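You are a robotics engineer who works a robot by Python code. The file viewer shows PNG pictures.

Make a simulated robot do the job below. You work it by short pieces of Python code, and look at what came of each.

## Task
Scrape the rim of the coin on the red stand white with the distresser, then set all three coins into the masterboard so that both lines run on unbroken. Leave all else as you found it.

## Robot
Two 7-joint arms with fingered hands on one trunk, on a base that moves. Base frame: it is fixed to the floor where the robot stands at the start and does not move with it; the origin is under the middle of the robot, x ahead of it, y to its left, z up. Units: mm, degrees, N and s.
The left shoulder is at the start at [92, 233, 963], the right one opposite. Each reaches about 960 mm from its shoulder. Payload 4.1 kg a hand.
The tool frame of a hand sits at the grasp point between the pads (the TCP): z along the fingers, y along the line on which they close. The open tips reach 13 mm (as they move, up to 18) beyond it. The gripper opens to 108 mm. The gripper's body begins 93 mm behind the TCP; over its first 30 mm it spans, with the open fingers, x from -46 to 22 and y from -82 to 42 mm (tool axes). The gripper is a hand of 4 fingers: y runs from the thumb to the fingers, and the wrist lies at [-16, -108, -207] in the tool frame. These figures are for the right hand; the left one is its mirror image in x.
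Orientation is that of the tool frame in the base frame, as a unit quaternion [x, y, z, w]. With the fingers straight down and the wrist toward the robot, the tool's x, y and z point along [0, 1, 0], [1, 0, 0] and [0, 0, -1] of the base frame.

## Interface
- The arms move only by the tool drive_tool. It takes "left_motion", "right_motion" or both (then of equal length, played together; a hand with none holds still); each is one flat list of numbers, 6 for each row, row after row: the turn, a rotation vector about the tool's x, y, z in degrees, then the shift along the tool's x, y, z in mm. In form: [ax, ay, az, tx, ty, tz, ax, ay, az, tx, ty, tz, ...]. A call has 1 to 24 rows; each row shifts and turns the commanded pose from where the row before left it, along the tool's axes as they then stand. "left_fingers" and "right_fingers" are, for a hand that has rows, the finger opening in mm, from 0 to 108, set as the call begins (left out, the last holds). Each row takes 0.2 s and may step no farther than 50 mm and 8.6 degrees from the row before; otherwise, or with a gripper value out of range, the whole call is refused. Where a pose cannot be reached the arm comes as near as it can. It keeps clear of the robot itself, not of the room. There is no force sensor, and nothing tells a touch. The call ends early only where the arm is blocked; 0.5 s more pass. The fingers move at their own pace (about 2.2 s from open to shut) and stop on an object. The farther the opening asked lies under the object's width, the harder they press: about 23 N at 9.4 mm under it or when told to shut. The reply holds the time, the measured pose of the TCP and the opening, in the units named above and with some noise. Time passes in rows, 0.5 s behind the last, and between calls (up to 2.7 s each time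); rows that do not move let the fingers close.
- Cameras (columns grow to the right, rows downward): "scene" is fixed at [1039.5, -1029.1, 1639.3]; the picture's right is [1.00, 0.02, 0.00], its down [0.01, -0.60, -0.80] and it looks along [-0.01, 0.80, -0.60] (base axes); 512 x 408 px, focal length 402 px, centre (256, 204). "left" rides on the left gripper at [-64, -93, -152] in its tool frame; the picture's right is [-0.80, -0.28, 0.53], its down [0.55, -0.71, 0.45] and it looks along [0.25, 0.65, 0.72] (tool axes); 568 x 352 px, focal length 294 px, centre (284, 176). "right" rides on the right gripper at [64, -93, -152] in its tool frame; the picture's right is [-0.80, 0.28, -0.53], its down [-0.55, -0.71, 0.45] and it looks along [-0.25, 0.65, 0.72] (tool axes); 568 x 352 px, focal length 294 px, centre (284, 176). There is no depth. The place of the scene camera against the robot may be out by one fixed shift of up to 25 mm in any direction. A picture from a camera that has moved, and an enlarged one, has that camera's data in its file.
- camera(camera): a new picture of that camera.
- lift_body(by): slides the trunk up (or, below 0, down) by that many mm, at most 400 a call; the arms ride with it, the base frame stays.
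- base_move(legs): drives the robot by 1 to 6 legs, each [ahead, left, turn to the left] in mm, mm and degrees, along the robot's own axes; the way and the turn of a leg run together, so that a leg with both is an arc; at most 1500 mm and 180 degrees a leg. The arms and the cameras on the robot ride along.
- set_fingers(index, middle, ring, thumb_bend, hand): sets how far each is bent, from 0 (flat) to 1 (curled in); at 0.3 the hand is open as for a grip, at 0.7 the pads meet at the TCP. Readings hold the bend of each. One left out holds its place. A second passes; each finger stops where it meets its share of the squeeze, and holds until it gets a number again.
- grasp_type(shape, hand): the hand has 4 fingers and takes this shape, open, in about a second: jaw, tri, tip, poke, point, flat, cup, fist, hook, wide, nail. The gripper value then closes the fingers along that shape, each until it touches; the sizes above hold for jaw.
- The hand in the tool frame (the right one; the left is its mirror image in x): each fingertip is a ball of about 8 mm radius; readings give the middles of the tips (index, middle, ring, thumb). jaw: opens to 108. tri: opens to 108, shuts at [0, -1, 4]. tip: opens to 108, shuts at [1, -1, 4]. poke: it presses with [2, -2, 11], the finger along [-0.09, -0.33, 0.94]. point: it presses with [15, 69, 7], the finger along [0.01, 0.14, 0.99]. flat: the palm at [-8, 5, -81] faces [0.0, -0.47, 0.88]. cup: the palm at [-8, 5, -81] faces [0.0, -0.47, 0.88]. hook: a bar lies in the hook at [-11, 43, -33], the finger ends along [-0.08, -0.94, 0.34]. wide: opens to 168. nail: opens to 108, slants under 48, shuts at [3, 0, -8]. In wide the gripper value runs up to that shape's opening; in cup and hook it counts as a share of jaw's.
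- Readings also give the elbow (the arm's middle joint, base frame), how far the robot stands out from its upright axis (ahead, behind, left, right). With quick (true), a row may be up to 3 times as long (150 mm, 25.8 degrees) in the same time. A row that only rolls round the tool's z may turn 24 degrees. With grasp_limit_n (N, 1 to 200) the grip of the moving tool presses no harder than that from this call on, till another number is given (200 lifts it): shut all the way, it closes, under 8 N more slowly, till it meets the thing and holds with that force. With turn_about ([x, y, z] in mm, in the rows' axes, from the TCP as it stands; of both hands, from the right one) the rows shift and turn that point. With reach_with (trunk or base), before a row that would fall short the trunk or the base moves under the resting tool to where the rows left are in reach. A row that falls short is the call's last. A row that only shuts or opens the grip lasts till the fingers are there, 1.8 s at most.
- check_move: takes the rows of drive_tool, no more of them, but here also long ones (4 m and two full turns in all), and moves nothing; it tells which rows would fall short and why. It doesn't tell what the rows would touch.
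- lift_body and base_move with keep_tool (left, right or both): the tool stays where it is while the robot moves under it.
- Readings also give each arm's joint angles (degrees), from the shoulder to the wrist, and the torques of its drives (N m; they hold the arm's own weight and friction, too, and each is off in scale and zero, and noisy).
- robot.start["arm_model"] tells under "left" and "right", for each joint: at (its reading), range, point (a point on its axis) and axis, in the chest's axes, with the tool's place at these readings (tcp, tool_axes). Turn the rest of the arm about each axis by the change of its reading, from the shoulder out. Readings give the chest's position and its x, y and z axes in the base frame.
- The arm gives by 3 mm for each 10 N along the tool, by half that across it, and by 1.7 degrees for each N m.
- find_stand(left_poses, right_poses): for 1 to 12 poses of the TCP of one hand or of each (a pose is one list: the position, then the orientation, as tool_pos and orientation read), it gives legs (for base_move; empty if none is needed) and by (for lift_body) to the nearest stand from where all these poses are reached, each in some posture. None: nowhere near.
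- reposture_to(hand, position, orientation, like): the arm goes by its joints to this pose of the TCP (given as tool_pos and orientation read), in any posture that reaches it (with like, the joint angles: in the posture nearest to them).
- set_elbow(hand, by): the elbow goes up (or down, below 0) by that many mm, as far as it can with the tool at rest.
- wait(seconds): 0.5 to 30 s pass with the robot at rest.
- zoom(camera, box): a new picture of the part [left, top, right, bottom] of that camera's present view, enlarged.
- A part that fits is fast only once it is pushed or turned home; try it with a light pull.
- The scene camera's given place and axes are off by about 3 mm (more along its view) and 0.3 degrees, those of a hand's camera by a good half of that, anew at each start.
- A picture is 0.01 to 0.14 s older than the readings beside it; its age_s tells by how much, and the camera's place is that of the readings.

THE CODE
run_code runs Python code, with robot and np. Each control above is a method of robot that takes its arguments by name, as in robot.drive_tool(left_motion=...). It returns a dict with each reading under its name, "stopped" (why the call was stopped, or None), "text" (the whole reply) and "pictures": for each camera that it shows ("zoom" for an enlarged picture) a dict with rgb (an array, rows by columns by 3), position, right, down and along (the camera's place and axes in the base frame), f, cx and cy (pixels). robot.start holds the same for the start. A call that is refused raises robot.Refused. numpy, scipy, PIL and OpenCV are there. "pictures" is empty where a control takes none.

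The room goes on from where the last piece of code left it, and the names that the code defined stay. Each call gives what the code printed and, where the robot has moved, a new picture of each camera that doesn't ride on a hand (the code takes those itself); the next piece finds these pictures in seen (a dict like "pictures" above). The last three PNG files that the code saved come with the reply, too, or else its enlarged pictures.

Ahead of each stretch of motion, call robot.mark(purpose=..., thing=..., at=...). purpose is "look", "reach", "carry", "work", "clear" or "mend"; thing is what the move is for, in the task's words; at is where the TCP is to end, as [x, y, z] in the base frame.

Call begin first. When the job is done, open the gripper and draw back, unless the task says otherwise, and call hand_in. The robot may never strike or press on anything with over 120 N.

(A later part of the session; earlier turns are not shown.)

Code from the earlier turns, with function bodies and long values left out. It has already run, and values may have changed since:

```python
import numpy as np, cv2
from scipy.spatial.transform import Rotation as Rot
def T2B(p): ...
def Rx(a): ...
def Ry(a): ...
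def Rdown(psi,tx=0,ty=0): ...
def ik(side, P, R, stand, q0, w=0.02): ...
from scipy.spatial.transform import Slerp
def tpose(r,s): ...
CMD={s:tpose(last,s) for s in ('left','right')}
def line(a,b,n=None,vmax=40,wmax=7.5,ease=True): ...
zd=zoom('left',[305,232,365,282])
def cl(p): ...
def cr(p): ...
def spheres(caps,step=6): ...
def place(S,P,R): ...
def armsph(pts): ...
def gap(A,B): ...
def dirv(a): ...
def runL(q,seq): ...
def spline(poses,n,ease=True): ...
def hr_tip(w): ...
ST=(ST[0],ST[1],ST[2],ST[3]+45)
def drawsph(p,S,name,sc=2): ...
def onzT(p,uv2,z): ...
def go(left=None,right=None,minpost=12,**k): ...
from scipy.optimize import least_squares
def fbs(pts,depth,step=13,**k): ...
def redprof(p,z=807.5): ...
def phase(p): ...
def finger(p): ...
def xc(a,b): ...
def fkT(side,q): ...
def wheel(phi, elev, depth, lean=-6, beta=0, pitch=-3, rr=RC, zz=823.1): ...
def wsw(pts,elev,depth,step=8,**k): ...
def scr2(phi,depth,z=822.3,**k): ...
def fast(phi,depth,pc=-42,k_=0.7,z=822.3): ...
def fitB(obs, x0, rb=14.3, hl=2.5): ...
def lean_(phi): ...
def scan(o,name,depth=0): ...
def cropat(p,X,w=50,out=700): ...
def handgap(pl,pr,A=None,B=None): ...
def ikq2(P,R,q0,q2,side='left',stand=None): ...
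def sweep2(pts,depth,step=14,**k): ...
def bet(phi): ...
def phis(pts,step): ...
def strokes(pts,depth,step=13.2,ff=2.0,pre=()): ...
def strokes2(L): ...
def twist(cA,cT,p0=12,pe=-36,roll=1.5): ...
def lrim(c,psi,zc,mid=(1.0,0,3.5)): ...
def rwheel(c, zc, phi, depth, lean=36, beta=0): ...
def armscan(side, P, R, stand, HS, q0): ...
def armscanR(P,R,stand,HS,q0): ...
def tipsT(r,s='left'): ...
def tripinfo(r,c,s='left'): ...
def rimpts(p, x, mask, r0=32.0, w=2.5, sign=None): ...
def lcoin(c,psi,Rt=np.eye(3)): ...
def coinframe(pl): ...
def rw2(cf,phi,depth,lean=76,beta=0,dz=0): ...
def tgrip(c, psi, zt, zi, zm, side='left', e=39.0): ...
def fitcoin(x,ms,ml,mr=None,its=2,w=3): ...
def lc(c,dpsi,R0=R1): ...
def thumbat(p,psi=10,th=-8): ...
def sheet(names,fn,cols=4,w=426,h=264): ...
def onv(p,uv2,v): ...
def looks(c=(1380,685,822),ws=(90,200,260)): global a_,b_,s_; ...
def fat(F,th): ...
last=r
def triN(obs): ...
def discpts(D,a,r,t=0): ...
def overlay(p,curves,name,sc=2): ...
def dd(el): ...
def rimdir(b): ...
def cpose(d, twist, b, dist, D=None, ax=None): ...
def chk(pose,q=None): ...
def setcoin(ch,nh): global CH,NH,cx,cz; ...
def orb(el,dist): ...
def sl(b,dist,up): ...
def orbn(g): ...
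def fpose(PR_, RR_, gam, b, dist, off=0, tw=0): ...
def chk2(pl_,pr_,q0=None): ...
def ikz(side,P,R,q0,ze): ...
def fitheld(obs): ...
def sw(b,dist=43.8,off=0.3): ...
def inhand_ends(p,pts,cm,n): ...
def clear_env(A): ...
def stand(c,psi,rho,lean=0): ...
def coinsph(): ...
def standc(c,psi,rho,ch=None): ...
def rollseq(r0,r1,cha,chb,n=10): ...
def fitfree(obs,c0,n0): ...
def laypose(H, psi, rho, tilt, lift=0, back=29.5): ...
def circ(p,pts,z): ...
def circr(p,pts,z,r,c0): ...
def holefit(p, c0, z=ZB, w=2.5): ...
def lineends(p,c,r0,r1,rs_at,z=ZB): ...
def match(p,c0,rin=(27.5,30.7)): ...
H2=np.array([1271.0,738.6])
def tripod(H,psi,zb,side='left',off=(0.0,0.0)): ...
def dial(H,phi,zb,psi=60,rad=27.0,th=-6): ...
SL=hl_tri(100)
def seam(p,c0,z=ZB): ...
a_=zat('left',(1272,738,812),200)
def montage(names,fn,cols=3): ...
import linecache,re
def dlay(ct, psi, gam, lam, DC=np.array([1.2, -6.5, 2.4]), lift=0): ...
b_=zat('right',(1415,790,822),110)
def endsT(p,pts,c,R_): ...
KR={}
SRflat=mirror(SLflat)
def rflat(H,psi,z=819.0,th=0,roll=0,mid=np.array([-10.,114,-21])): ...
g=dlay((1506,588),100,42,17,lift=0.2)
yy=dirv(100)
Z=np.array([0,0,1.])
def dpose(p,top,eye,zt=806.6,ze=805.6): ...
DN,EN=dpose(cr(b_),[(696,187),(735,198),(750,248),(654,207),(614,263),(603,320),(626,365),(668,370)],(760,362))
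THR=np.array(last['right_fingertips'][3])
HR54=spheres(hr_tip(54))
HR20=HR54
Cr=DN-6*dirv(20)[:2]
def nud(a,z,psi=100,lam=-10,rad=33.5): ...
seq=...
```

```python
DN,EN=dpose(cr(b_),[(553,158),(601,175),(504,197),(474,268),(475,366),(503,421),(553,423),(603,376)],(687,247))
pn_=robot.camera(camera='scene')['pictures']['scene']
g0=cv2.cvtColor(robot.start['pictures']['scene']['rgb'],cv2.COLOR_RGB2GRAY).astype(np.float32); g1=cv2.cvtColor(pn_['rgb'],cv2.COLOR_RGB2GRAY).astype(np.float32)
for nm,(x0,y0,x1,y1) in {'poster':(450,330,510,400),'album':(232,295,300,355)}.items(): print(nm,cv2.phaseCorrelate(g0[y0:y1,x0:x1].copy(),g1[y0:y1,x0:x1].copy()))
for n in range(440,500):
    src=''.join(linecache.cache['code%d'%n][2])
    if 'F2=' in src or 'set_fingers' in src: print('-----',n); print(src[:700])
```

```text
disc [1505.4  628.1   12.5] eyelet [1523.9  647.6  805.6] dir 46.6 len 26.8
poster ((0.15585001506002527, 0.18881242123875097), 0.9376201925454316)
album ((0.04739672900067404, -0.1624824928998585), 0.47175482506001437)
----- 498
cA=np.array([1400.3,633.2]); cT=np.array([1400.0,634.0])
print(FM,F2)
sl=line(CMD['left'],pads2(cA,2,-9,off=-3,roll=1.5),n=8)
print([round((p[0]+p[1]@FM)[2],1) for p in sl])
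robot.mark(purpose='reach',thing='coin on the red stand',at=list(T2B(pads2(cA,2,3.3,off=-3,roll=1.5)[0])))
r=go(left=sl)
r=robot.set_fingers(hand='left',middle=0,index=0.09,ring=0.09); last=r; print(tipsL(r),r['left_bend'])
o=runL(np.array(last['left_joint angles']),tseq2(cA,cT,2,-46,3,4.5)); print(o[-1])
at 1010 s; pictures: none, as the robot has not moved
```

```python
def camview(side,g,X,S=None):
    m=-1 if side=='left' else 1; P,R=g
    o=np.array([64*m,-93,-152.]); rt=np.array([-0.80,0.28*m,-0.53*m]); dn=np.array([-0.55*m,-0.71,0.45]); al=np.array([-0.25*m,0.65,0.72])
    out=[]
    for x in X:
        d=R.T@(np.array(x,float)-P)-o; out.append((round(284+294*(d@rt)/(d@al)),round(176+294*(d@dn)/(d@al))))
    return out,(P+R@o).round()
XS=[(1271,816,811),(1271,738,811),(1270,660,811),(1402,833,823),(1425,760,823)]
qL0=np.array(last['left_joint angles'])
for g in [(np.array([1070,700,860.]),Rdown(25)@Rx(-25)),(np.array([1090,690,870.]),Rdown(20)@Rx(-25)),(np.array([1080,690,880.]),Rdown(30)@Rx(-25)@Ry(-15)),(np.array([1080,690,880.]),Rdown(30)@Rx(-25)@Ry(15)),(np.array([1070,740,870.]),Rdown(40)@Rx(-30)@Ry(-25))]:
    o=runL(qL0,line(CMD['left'],g,n=8)); q,e,p=ik('left',*g,ST,o[-1,:7].astype(float)); A=np.vstack([place(SL,*g),armsph(p)])
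    print(camview('left',g,XS),o[-1],{k:round(gap(A,KR[k])) for k in KR},round(clear_env(place(SL,*g))))
```

```text
([(291, 161), (338, 140), (398, 113), (302, 114), (339, 88)], array([962., 579., 958.])) [ -12   57  -54  141  -42  -64   81    0  607  806 1002   53  162] {'c1': 161, 'c2': 221, 'h1': 94, 'h3': 95, 't2a': 44, 't2b': 106, 't3': 124} 101
([(275, 186), (321, 165), (379, 138), (284, 137), (320, 111)], array([972., 579., 968.])) [  -8   57  -55  142  -38  -62   77    0  626  818 1001   41  147] {'c1': 138, 'c2': 196, 'h1': 81, 'h3': 72, 't2a': 31, 't2b': 84, 't3': 103} 93
([(277, 182), (327, 173), (388, 163), (293, 136), (334, 121)], array([958., 594., 989.])) [ -16   59  -47  142  -39  -52   91    0  589  806 1019   53  148] {'c1': 146, 'c2': 210, 'h1': 85, 'h3': 89, 't2a': 54, 't2b': 101, 't3': 121} 111
([(327, 152), (369, 128), (431, 93), (337, 94), (374, 58)], array([1010.,  533.,  959.])) [ -4  40 -62 141 -48 -93  61   0 684 753 917 106 189] {'c1': 136, 'c2': 204, 'h1': 72, 'h3': 88, 't2a': 6, 't2b': 100, 't3': 86} 107
([(322, 183), (379, 181), (453, 179), (340, 144), (386, 134)], array([941., 640., 966.])) [ -26   59  -33  131  -54  -36  116    0  547  783 1036   76  120] {'c1': 169, 'c2': 244, 'h1': 74, 'h3': 127, 't2a': 101, 't2b': 134, 't3': 165} 119
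at 1010 s; pictures: none, as the robot has not moved
```

```python
g=rflat(H2,66); q,e,p=ik('right',*g,ST,np.array([40,30,-70,100,0,-60,60.])); KR['t2a']=np.vstack([place(SRflat,*g),armsph(p)])
res=[]
for u,v,z in [(1060,740,870),(1070,710,880),(1060,770,880),(1050,740,900),(1080,760,900)]:
    for psi in (35,45,55):
        for ro in (-10,0,10):
            for th in (-25,-35):
                g=(np.array([u,v,z],float),Rdown(psi)@Rx(th)@Ry(ro)); uv,cp=camview('left',g,XS); uv=np.array(uv)
                if uv[:,0].min()<325 or uv[:,0].max()>520 or uv[:,1].min()<25: continue
                o=runL(qL0,line(CMD['left'],g,n=5)); q,e,p=ik('left',*g,ST,o[-1,:7].astype(float)); A=np.vstack([place(SL,*g),armsph(p)])
                if o[:,7].max()>0 or o[:,-2:].min()<70: continue
                res.append((u,v,z,psi,th,ro,o[:,-2:].min(),min(round(gap(A,KR[k])) for k in KR),o[-1,3],*cp,*uv[0],*uv[2]))
res=np.array(res).astype(int); print(res[np.argsort(-res[:,7])][:20])
```

```text
[[1070  710  880   45  -35  -10   96   92  137  977  565  958  352  180  482  161]
 [1070  710  880   35  -35    0   81   90  138  973  564  951  345  178  466  137]
 [1070  710  880   45  -25  -10   95   89  143  988  576  986  338  155  469  141]
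 [1070  710  880   35  -25    0   84   86  144  985  572  978  328  153  449  115]
 [1060  740  870   45  -35  -10   82   86  135  967  595  948  371  167  519  140]
 [1060  740  870   35  -35   10   83   84  136  984  577  930  377  144  518   73]
 [1070  710  880   45  -35    0  114   81  137 1000  549  951  370  164  506  130]
 [1060  740  870   45  -25  -10   80   80  141  978  606  976  358  142  506  122]
 [1070  710  880   35  -25   10   97   75  143 1004  555  966  342  139  464   84]
 [1070  710  880   35  -35   10  101   74  137  994  547  940  363  162  485  106]
 [1070  710  880   45  -25    0  112   69  143 1010  560  978  353  139  489  110]
 [1070  710  880   55  -25  -10  130   68  142 1013  564  986  367  145  510  144]]
at 1010 s; pictures: none, as the robot has not moved
```

```python
PARK=(np.array([1070,710,880.]),Rdown(45)@Rx(-33)@Ry(-5))
hov=rflat(H2+15*dirv(68)[:2],68,z=864,th=5)
P0,R0=CMD['right']; slr=Slerp([0,1],Rot.from_matrix([R0,hov[1]]))
seqR=spline([CMD['right'],(np.array([1470,675,880.]),slr(0.2).as_matrix()),(np.array([1350,668,875.]),slr(0.7).as_matrix()),hov],14)
seqL=line(CMD['left'],PARK,n=10)
print([round(clear_env(place(HR20,*a))) for a in seqR])
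robot.mark(purpose='reach',thing='coin in the middle hole, to turn it',at=list(T2B(rflat(H2+15*dirv(68)[:2],68,z=819,th=5)[0])))
r=go(left=seqL,right=seqR,mingap=50)
r=robot.grasp_type(shape='flat',hand='right'); last=r; print(r['right_fingertips'])
r=robot.set_fingers(hand='right',middle=0,index=0.12,ring=0.12); last=r; print(r['right_fingertips'],r['right_bend']); print(tipsT(r,'right').round(1))
HR20=SRflat
looks((1272,738,820),(90,260,160))
```

```text
[44, 54, 51, 44, 40, 38, 41, 48, 47, 43, 38, 33, 28, 24]
least gap hands 95.0 right to wall/poster 92.0 58.0 right elbow z 1139.0
left elbow at end [616 754 950] least gap to wall/handle 105 185 ik err 0
{'time': 1013.6, 'stopped': None}
left T [1068.64  707.64  877.7 ] psi 45.3 z [ 44.5  32.  -83.6] w 101.8 q [-14.  46. -54. 138. -57. -77.  88.] elbow [611. 749. 955.]
right T [1223.96  652.89  854.4 ] psi 67.8 z [ -3.1  -8.6 -99.6] w 54.4 q [  79.   23. -101.  112.   34.  -60.   85.] elbow [1379.  287. 1176.]
left err [-1.36 -2.36 -2.3 ] [-0.21 -0.05  0.15]
right err [-0.15  3.63  1.38] [-0.29 -0.11 -0.16]
[[12.0, 102.1, -24.8], [-12.6, 112.1, -17.9], [-34.8, 99.3, -19.0], [13.4, 50.5, -25.9]]
[[11.5, 89.4, -12.3], [-11.6, 115.2, -20.6], [-31.9, 90.2, -11.7], [13.7, 53.8, -29.6]] [0.12, 0.0, 0.12, 0.31]
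[[1247.4  740.6  858.6]
 [1278.8  756.3  864.6]
 [1287.9  724.9  858.1]
 [1232.5  710.   879. ]]
at 1016 s; pictures: scene, s.png, b.png, a.png
```

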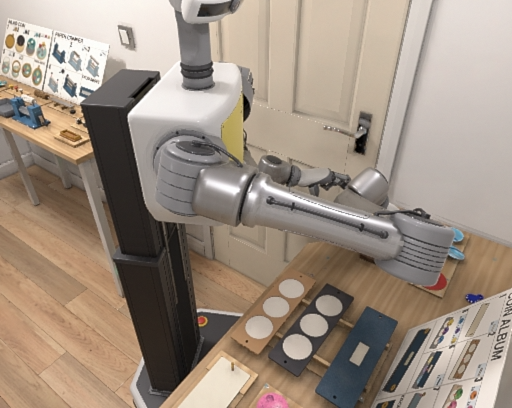

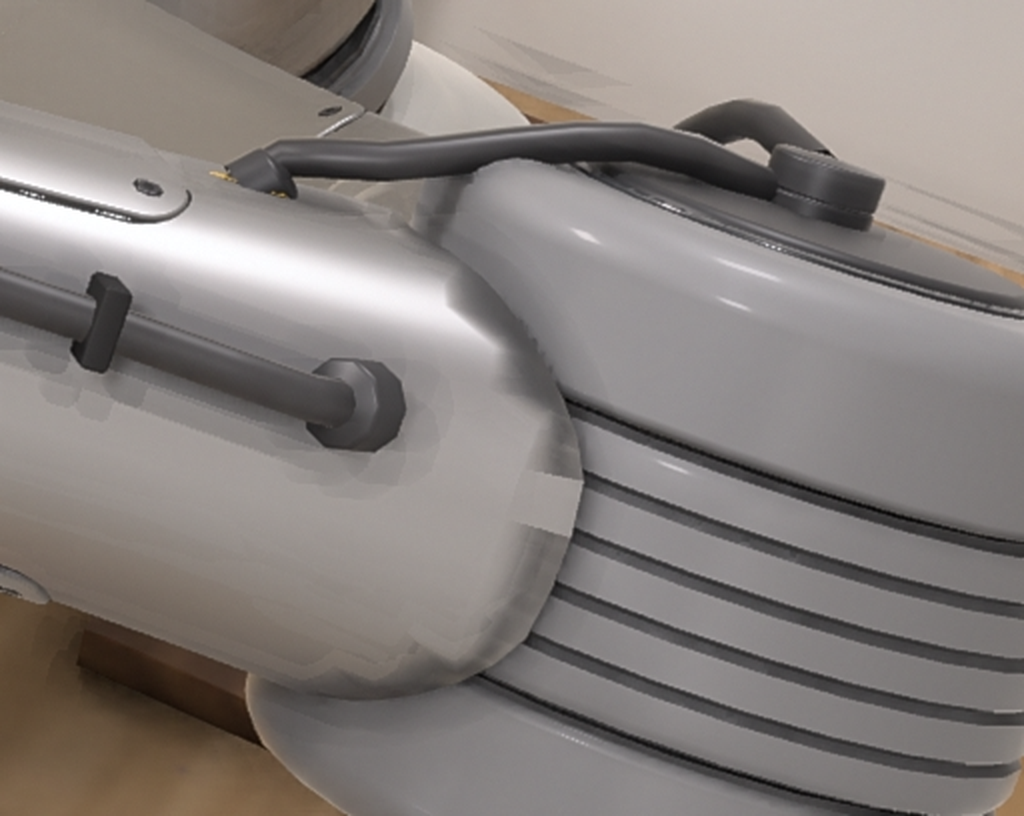

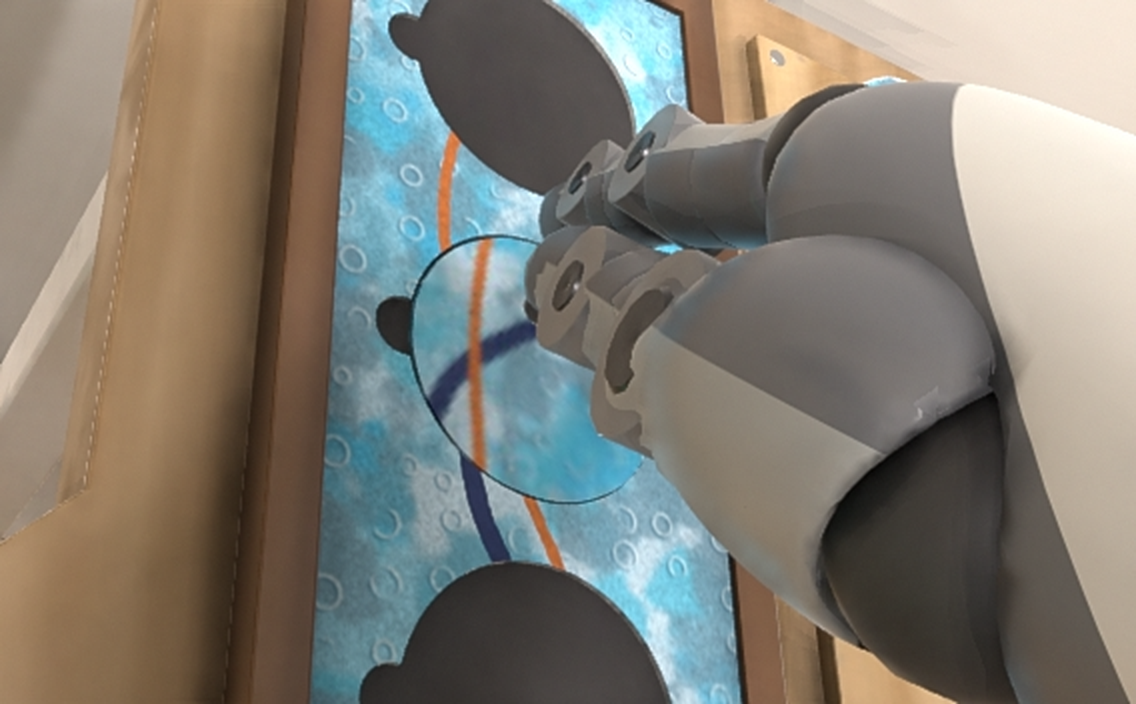

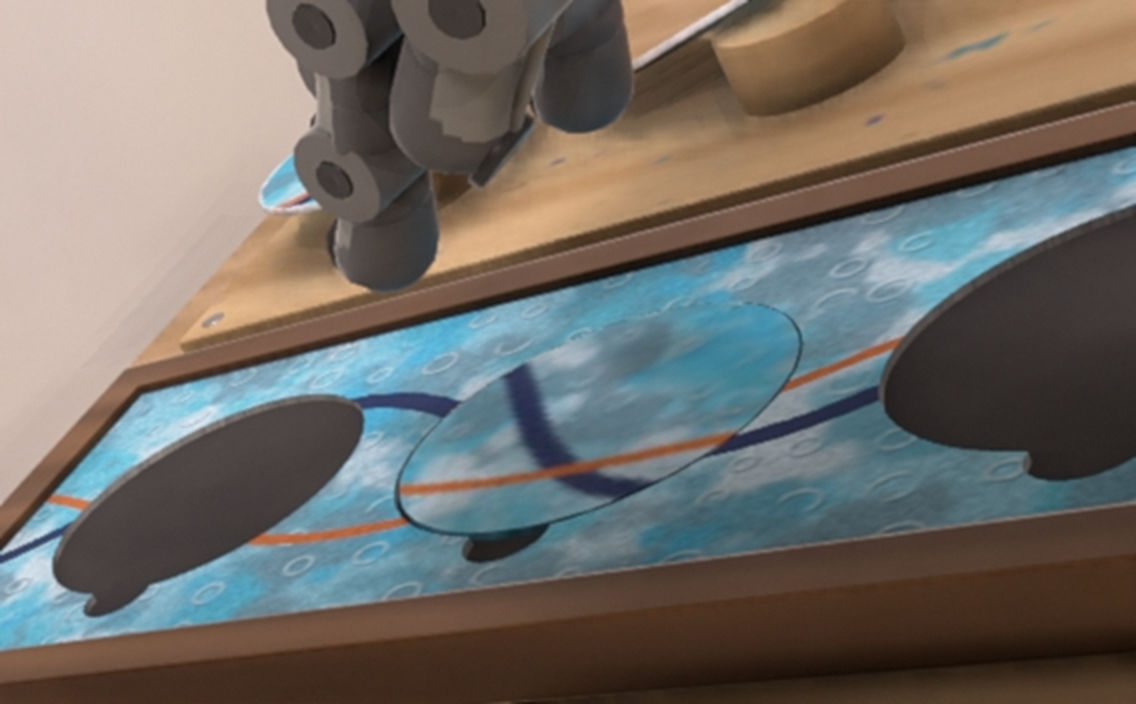

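```python
pR=cr(b_)
for z in (809,811,813):
    h,n=holefit(pR,H2,z=z); print(z,h.round(2),n)
h2r=[(488,236),(448,245),(422,275),(412,320),(417,372),(436,420),(466,462),(505,489),(550,502),(600,498),(630,479)]
h3r=[(408,635),(432,595),(470,570),(515,562),(560,569),(610,598),(650,645),(670,700)]
h1r=[(425,10),(419,65),(440,120),(485,168),(540,194),(634,130),(618,75),(585,28)]
for z in (809,811,813): print(z,circ(pR,h1r,z),circ(pR,h2r,z),circ(pR,h3r,z))
pL=cl(a_)
for z in (809,811,813): print('L',z,holefit(pL,H2,z=z))
T_=tipsT(last,'right'); drawsph(pL,np.c_[T_,[8]*4],'a.png'); drawsph(pR,np.c_[T_,[8]*4],'b.png')
```

```text
809 [1270.86  740.1    32.16] 86
811 [1269.5   738.79   31.84] 86
813 [1268.15  737.48   31.54] 86
809 (array([1270.6,  818.4,   32.3]), np.float64(0.7)) (array([1270.8,  740.1,   32.5]), np.float64(0.8)) (array([1270.1,  661. ,   33.1]), np.float64(0.5))
811 (array([1269.2,  816.3,   31.9]), np.float64(0.7)) (array([1269.4,  738.8,   32.1]), np.float64(0.8)) (array([1268.7,  660.4,   32.7]), np.float64(0.5))
813 (array([1267.9,  814.2,   31.6]), np.float64(0.6)) (array([1268.1,  737.5,   31.8]), np.float64(0.8)) (array([1267.4,  659.9,   32.4]), np.float64(0.5))
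L 809 (array([1271.42,  739.39,   31.92]), 89)
L 811 (array([1267.62,  736.97,   31.48]), 94)
L 813 (array([1271.17,  739.1 ,   31.9 ]), 31)
at 1016 s; pictures: a.png, b.png
```

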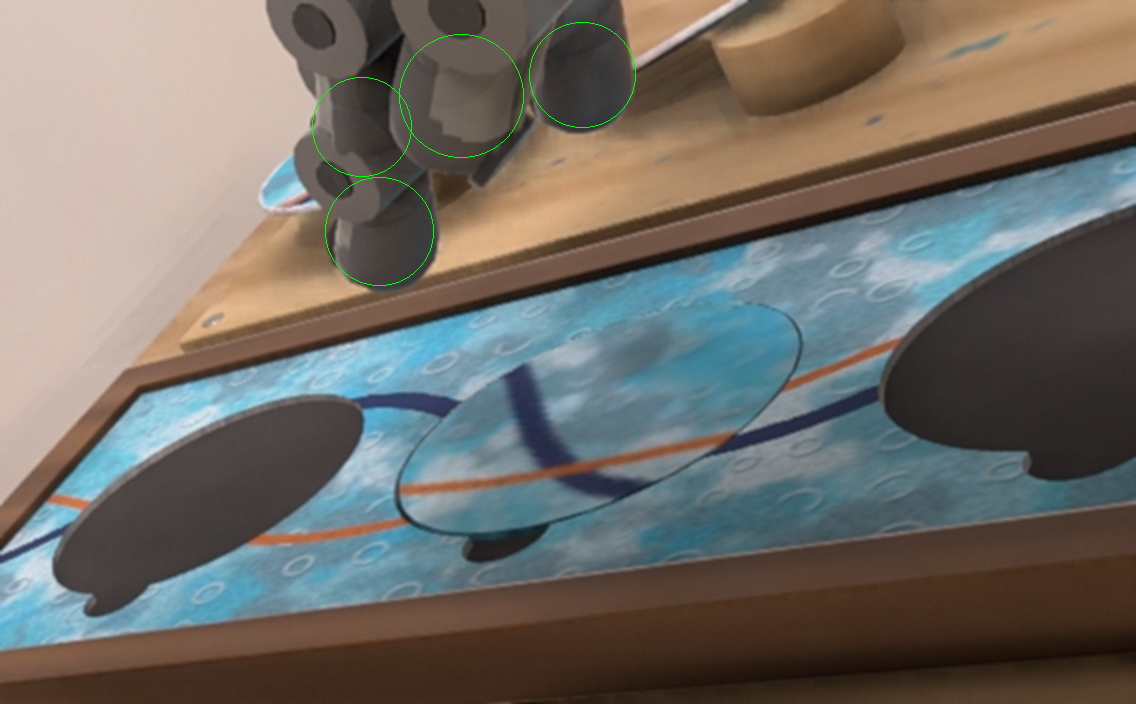

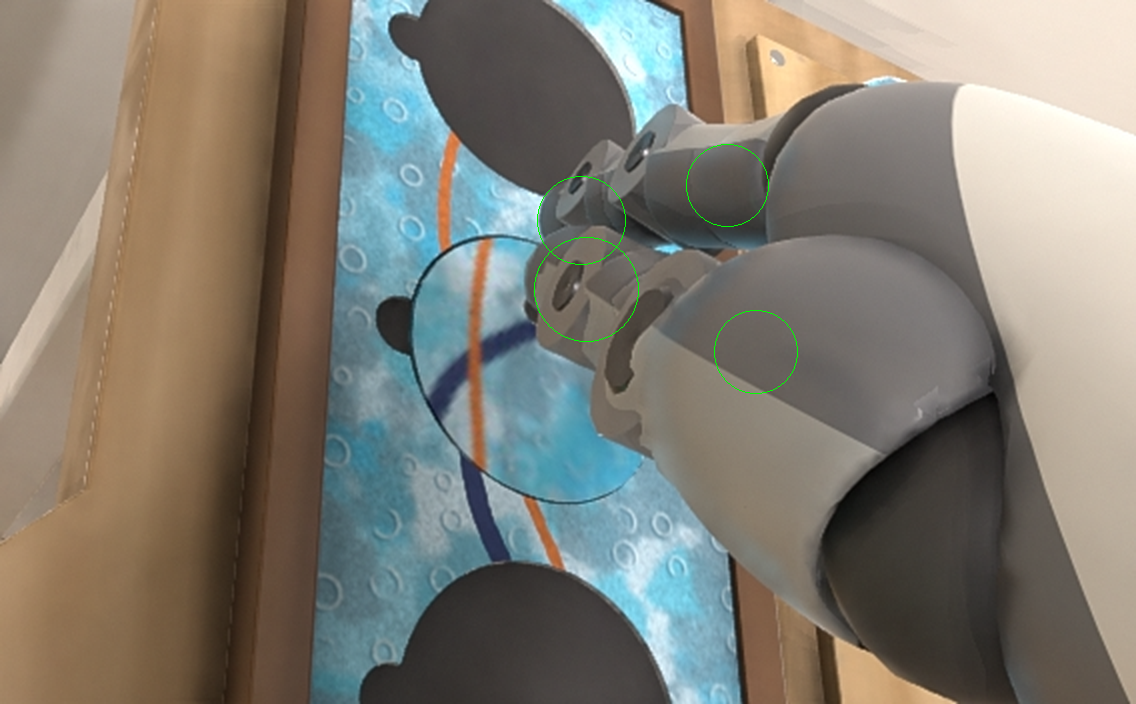

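```python
H2=np.array([1270.4,739.4]); PM=np.array([-10.2,89.8,-12.0]); ER=np.array([0.,2.0,1.0])
def pad2(H,psi,z,off=-17.0,roll=0.8,th=0):
    R_=Rdown(psi)@Rx(th)@Ry(roll); return np.r_[np.array(H)+off*dirv(psi)[:2],z]-R_@PM-ER,R_
g=pad2(H2,64,823); print((g[0]+ER+np.array(last['right_fingertips'])@g[1].T).round(1))
r=go(right=line(CMD['right'],g,n=5),quiet=True); P,R=tpose(r,'right'); ER=(P+R@PM)-(g[0]+g[1]@PM); print('ER',ER,tipsT(r,'right').round(1))
tq0=np.array(r['right_joint torques'])
seq=[pad2(H2,64,z) for z in (819,816.5,815.3)]+[pad2(H2,p,815.3) for p in (66,70.5,76,81.5,86,88)]
robot.mark(purpose='work',thing='turn the coin in the middle hole till both lines meet',at=list(T2B(seq[-1][0])))
r=go(right=seq); print(r['right_fingertips'],tipsT(r,'right').round(1),np.array(r['right_joint torques'])-tq0)
looks((1271,738,812),(90,200,120))
ZB=809.8; 
def match(p,c0,z=809.8,rin=(27.5,30.7)):
    h,n=holefit(p,c0,z=z); ci=lineends(p,h,*rin,h[2],z=z); bo=lineends(p,h,h[2]+0.9,h[2]+3.2,h[2],z=z); print('hole',h.round(1),n,'coin',ci,'board',bo); return h,ci,bo
match(cr(b_),H2); match(cl(a_),H2);
```

```text
[[1243.3  733.3  823.6]
 [1275.4  746.3  831.6]
 [1282.6  715.   822.4]
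 [1225.9  702.1  840.9]]
least gap hands 83.0 right to wall/poster 157.0 122.0 right elbow z 1116.0
right err [ 1.14  2.26 -0.44] [-0.6  -0.39  0.09]
ER [ 0.94  2.46 -0.91] [[1244.2  732.4  819.7]
 [1276.3  746.9  829.5]
 [1283.6  715.5  820.7]
 [1226.8  702.7  839. ]]
least gap hands 83.0 right to wall/poster 164.0 121.0 right elbow z 1113.0
{'time': 1019.5, 'stopped': None}
left T [1068.94  707.72  877.6 ] psi 45.3 z [ 44.5  32.  -83.6] w 101.8 q [-14.  46. -54. 138. -57. -77.  88.] elbow [613. 749. 950.]
right T [1254.89  631.19  803.8 ] psi 88.0 z [  -1.    -0.3 -100. ] w 27.4 q [  76.   29. -109.  107.   24.  -34.   71.] elbow [1388.  240. 1167.]
right err [-0.48  0.62 -0.56] [-0.19 -0.25  0.03]
[[11.9, 93.0, -14.9], [-11.6, 115.2, -20.6], [-31.5, 93.1, -15.8], [13.7, 53.8, -29.6]] [[1246.3  724.6  818.5]
 [1270.6  746.   823.9]
 [1289.7  723.2  819. ]
 [1243.3  685.5  833.4]] [ 1.97  2.1  -0.1  -1.31  0.44  0.29  0.02]
hole [1269.4  738.7   32.2] 57 coin {'orange': [119.8], 'blue': []} board {'orange': [137.5], 'blue': []}
hole [1269.7  738.5   31.6] 65 coin {'orange': [119.6, 248.3], 'blue': [219.5]} board {'orange': [137.4, 264.6], 'blue': [68.4, 237.6]}
at 1019 s; pictures: scene, s.png, b.png, a.png
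```

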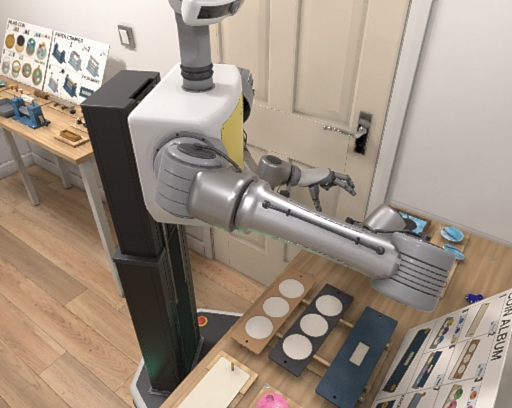

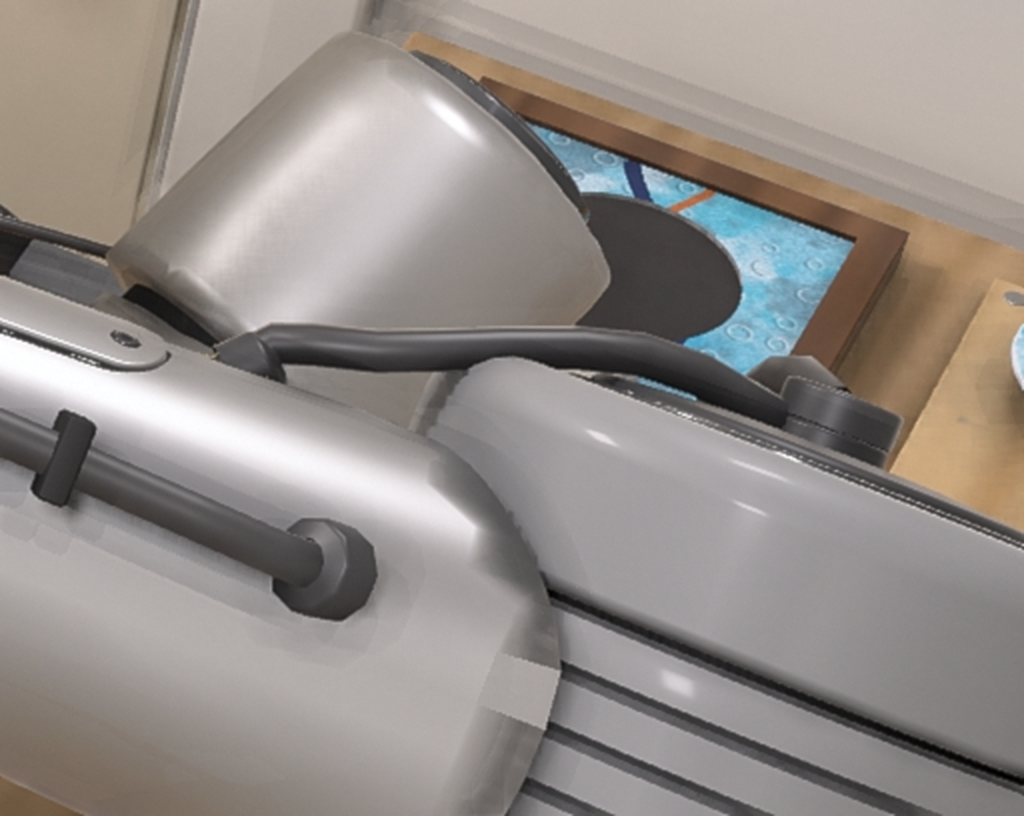

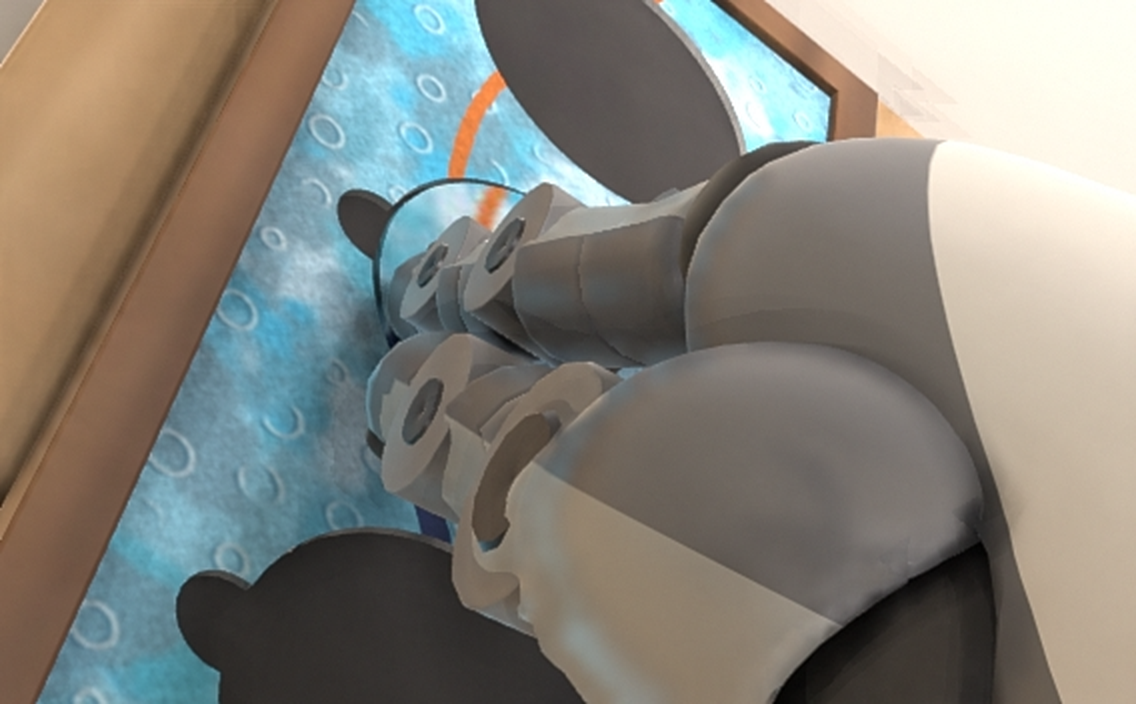

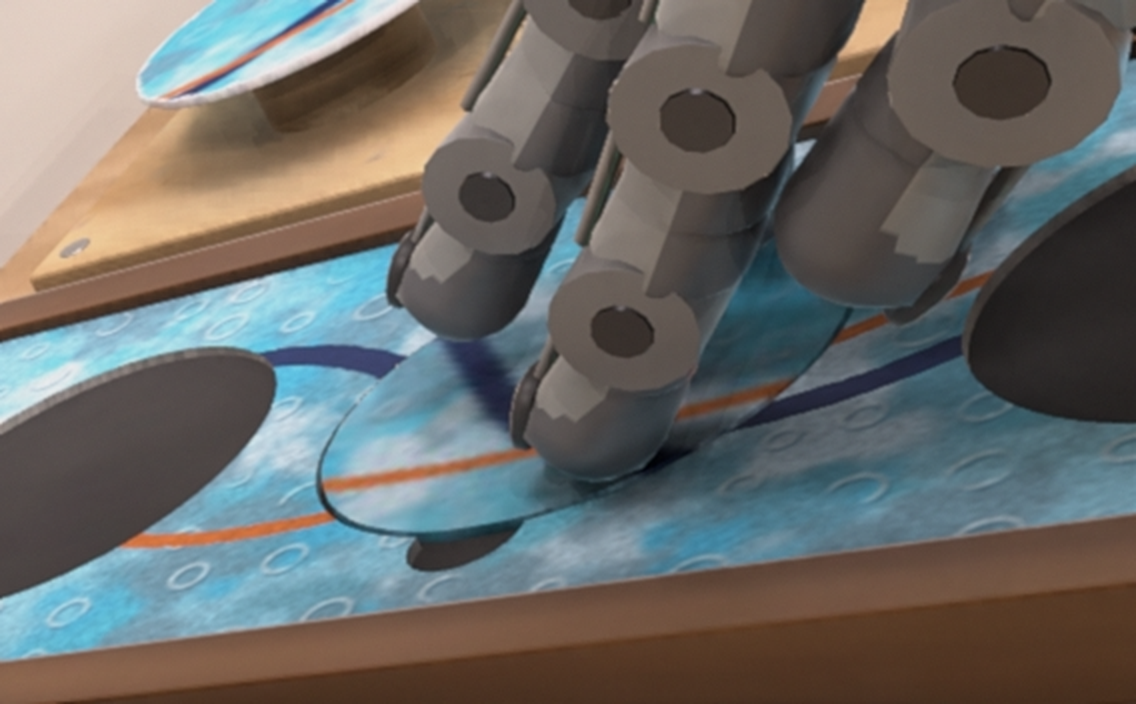

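```python
ER=np.array([0.3,1.5,-0.5])
def pad3(H,psi,z,A,B,off=(0,0),th=0,dz=0.0):
    # pads A (index) and B (ring), hand frame, level and centred on H
    from scipy.optimize import brentq
    f=lambda ro:((Rdown(psi)@Rx(th)@Ry(ro))@(A-B))[2]-dz; ro=brentq(f,-50,50); R_=Rdown(psi)@Rx(th)@Ry(ro)
    return np.r_[np.array(H)+off[0]*dirv(psi)[:2]+off[1]*dirv(psi+90)[:2],z]-R_@((A+B)/2)-ER,R_
A0=np.array([12.5,111,-20.]); B0=np.array([-30.5,77,-6.])
P0,R0=CMD['right']; g=pad3(H2,66,832,A0,B0)
seq=[(P0+[0,0,4],R0)]+spline([(P0+[0,0,4],R0),(P0+[0,0,12],R0),g],7)
tips0=np.array([[11.5,89.4,-12.3],[-11.6,115.2,-20.6],[-31.9,90.2,-11.7],[13.7,53.8,-29.6]])
print([(p[0]+tips0@p[1].T)[:,2].min().round(1) for p in seq])
r=go(right=seq,quiet=True)
r=robot.set_fingers(hand='right',middle=0,index=0.02,ring=0.20); last=r; print(r['right_fingertips'],r['right_bend']); T_=tipsT(r,'right'); print(T_.round(1),np.linalg.norm(T_[0]-T_[2]))
looks((1271,738,818),(90,200,120))
match(cr(b_),H2); match(cl(a_),H2);
```

```text
[np.float64(819.6), np.float64(827.9), np.float64(827.6), np.float64(826.7), np.float64(826.0), np.float64(825.6), np.float64(825.5), np.float64(825.5)]
least gap hands 49.0 right to wall/poster 151.0 140.0 right elbow z 1147.0
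right err [-0.59  2.17 -1.75] [-0.34 -0.21 -0.28]
[[11.7, 98.2, -19.6], [-11.6, 115.2, -20.6], [-30.0, 77.8, -3.8], [13.7, 53.8, -29.6]] [0.04, 0.0, 0.2, 0.31]
[[1251.7  753.   829.7]
 [1278.5  759.6  838. ]
 [1283.9  716.1  828.1]
 [1228.8  714.7  838.9]] 49.03763860546301
hole [1271.8  739.7   32.2] 68 coin {'orange': [119.2, 247.3], 'blue': [220.5]} board {'orange': [136.6, 263.8], 'blue': [237.0]}
hole [1269.9  738.3   31.8] 89 coin {'orange': [119.9, 247.8], 'blue': [220.7]} board {'orange': [137.3, 264.5], 'blue': [67.2, 237.4]}
at 1023 s; pictures: scene, s.png, b.png, a.png
```

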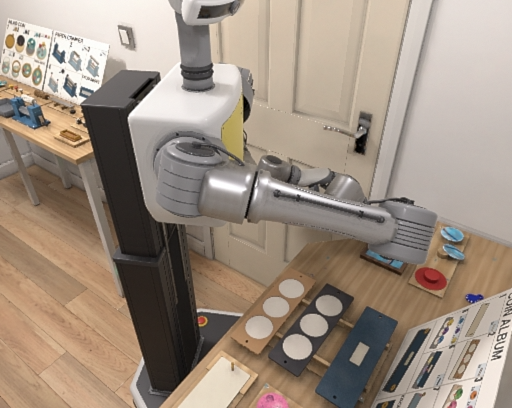

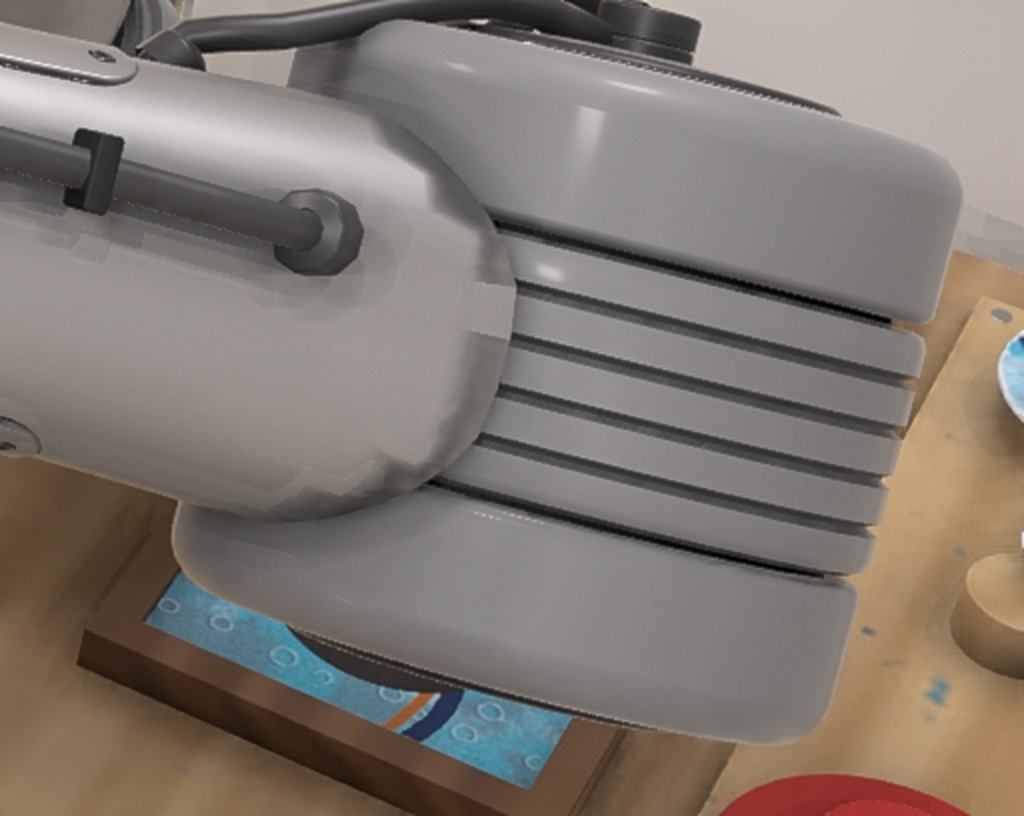

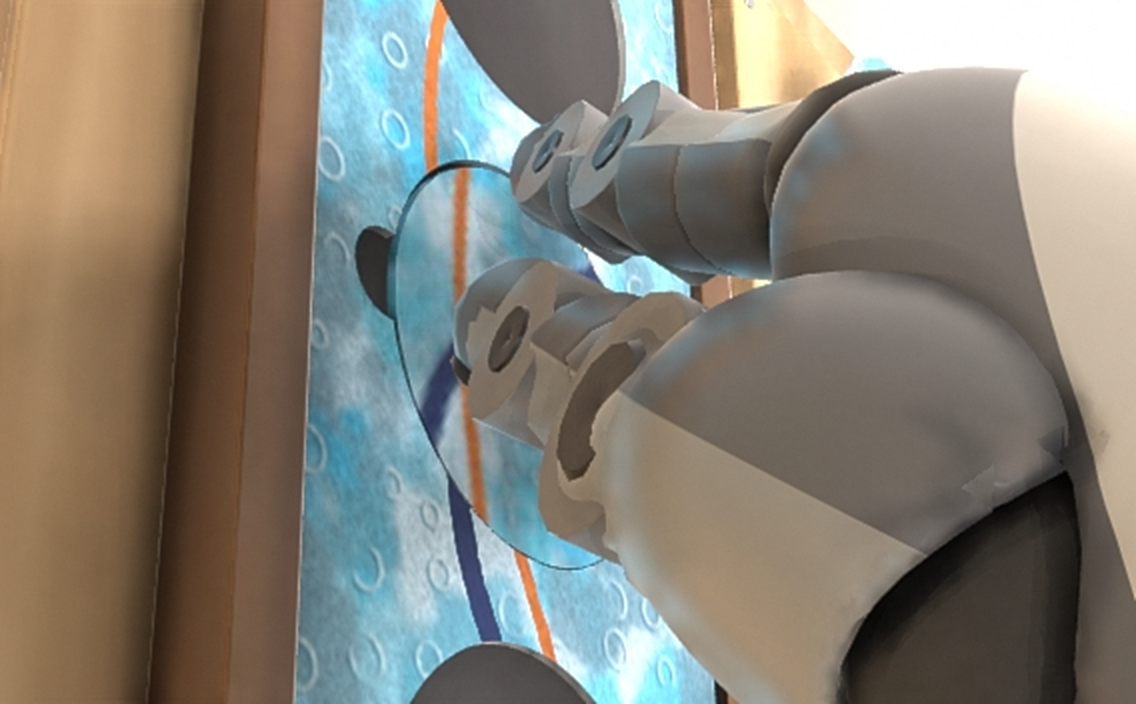

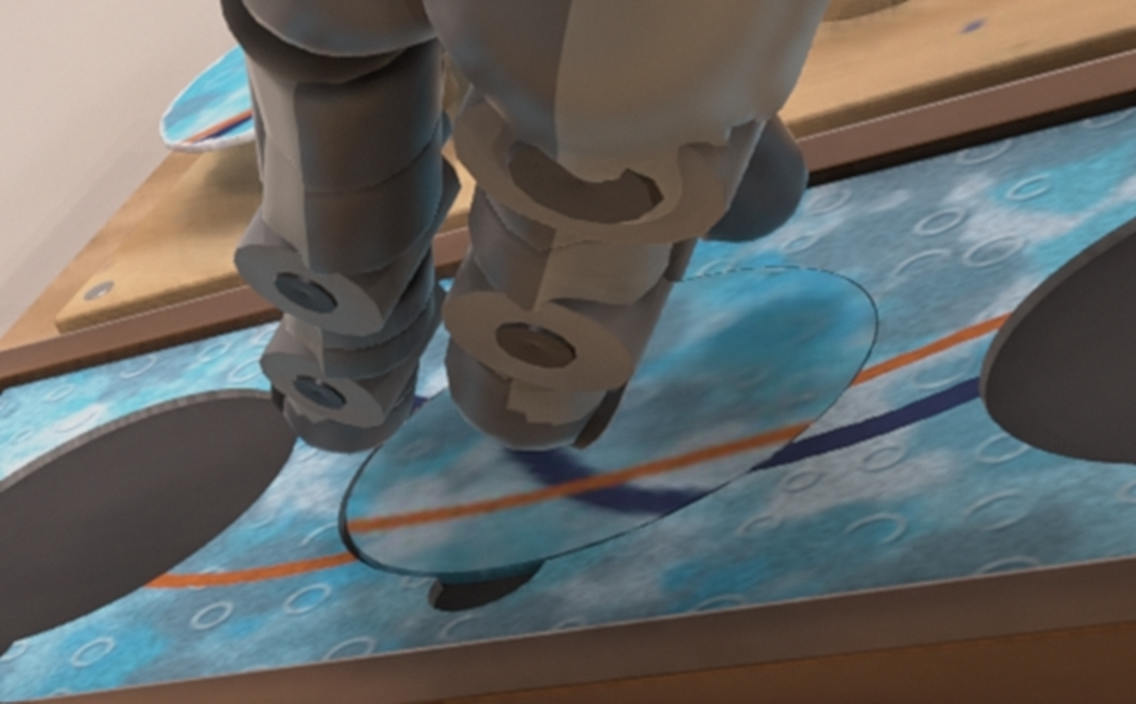

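```python
r=robot.set_fingers(hand='right',index=0.0,ring=0.29); last=r; F_=np.array(r['right_fingertips']); print(F_,r['right_bend'],np.linalg.norm(F_[0]-F_[2]))
A0,B0=F_[0],F_[2]; g=pad3(H2,68,822,A0,B0,th=6); print((g[0]+ER+F_@g[1].T).round(1)); print(tipsT(r,'right').round(1))
```

```text
[[ 11.7 100.8 -23. ]
 [-11.6 115.2 -20.6]
 [-28.2  65.9  -1.1]
 [ 13.7  53.8 -29.6]] [0.01, 0.0, 0.28, 0.31] 57.35529618091079
[[1255.9  764.2  822. ]
 [1282.2  769.8  827.8]
 [1284.9  714.6  822. ]
 [1234.4  723.   832.1]]
[[1251.8  755.8  833. ]
 [1278.5  759.6  838. ]
 [1278.2  705.5  825.1]
 [1228.8  714.7  838.9]]
at 1024 s; pictures: scene
```

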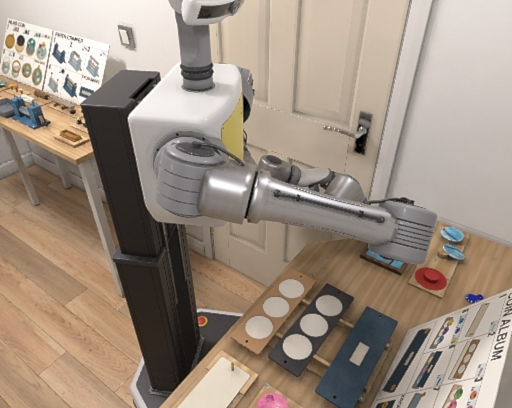

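```python
H2=np.array([1270.4,739.0])
g=pad3(H2,68,823,A0,B0,th=6)
r=go(right=line(CMD['right'],g,n=3),quiet=True); P,R=tpose(r,'right'); M=(A0+B0)/2; ER=(P+R@M)-(g[0]+g[1]@M); T_=tipsT(r,'right'); print('ER',ER,T_.round(1)); dz=-(T_[0,2]-T_[2,2])
tq0=np.array(r['right_joint torques'])
k=dict(th=6,dz=dz)
seq=[pad3(H2,68,z,A0,B0,off=(o,0),**k) for z,o in ((819.5,0),(817.2,-0.6),(815.9,-1.5))]+[pad3(H2,p,815.9,A0,B0,off=(-1.5,0),**k) for p in (69.5,73,77,81,84.5,86)]
robot.mark(purpose='work',thing='turn the coin in the middle hole till both lines meet',at=list(T2B(seq[-1][0])))
r=go(right=seq); T_=tipsT(r,'right'); print(r['right_fingertips'],T_.round(1),np.array(r['right_joint torques'])-tq0, np.linalg.norm(T_[:,:2]-H2,axis=1))
looks((1271,738,812),(90,200,120))
match(cr(b_),H2); match(cl(a_),H2);
```

```text
least gap hands 38.0 right to wall/poster 140.0 172.0 right elbow z 1158.0
right err [ 0.    1.35 -0.52] [-0.45  0.1  -0.32]
ER [ 0.44  1.2  -1.18] [[1255.7  770.7  826.5]
 [1282.5  769.1  827.9]
 [1284.9  713.9  822.5]
 [1234.5  722.6  832.6]]
least gap hands 34.0 right to wall/poster 140.0 189.0 right elbow z 1166.0
{'time': 1027.6, 'stopped': None}
left T [1068.66  707.78  877.7 ] psi 45.3 z [ 44.5  32.  -83.6] w 101.8 q [-14.  46. -54. 138. -56. -77.  88.] elbow [609. 748. 951.]
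right T [1262.56  651.99  812.3 ] psi 85.9 z [ 48.5 -13.  -86.5] w 39.9 q [  85.   14. -116.  106.   23.  -65.   72.] elbow [1350.  346. 1192.]
right err [-0.09 -0.2   0.97] [-0.28 -0.36 -0.06]
[[11.3, 108.5, -32.5], [-11.6, 115.2, -20.6], [-28.1, 66.1, -0.3], [13.7, 53.8, -29.6]] [[1244.6  763.9  823. ]
 [1270.9  768.8  823.2]
 [1291.6  717.3  819.1]
 [1240.1  709.3  825.3]] [ 0.52  0.61 -0.43 -0.93  0.39  0.16  0.02] [35.81 29.79 30.32 42.45]
hole [1271.6  740.2   31.9] 74 coin {'orange': [124.2, 250.2], 'blue': []} board {'orange': [136.8, 265.4], 'blue': [68.0, 238.3]}
hole [1269.9  738.7   31.9] 76 coin {'orange': [125.8, 249.2], 'blue': [55.1, 220.5]} board {'orange': [136.8, 264.6], 'blue': [237.9]}
at 1028 s; pictures: scene, s.png, b.png, a.png
```

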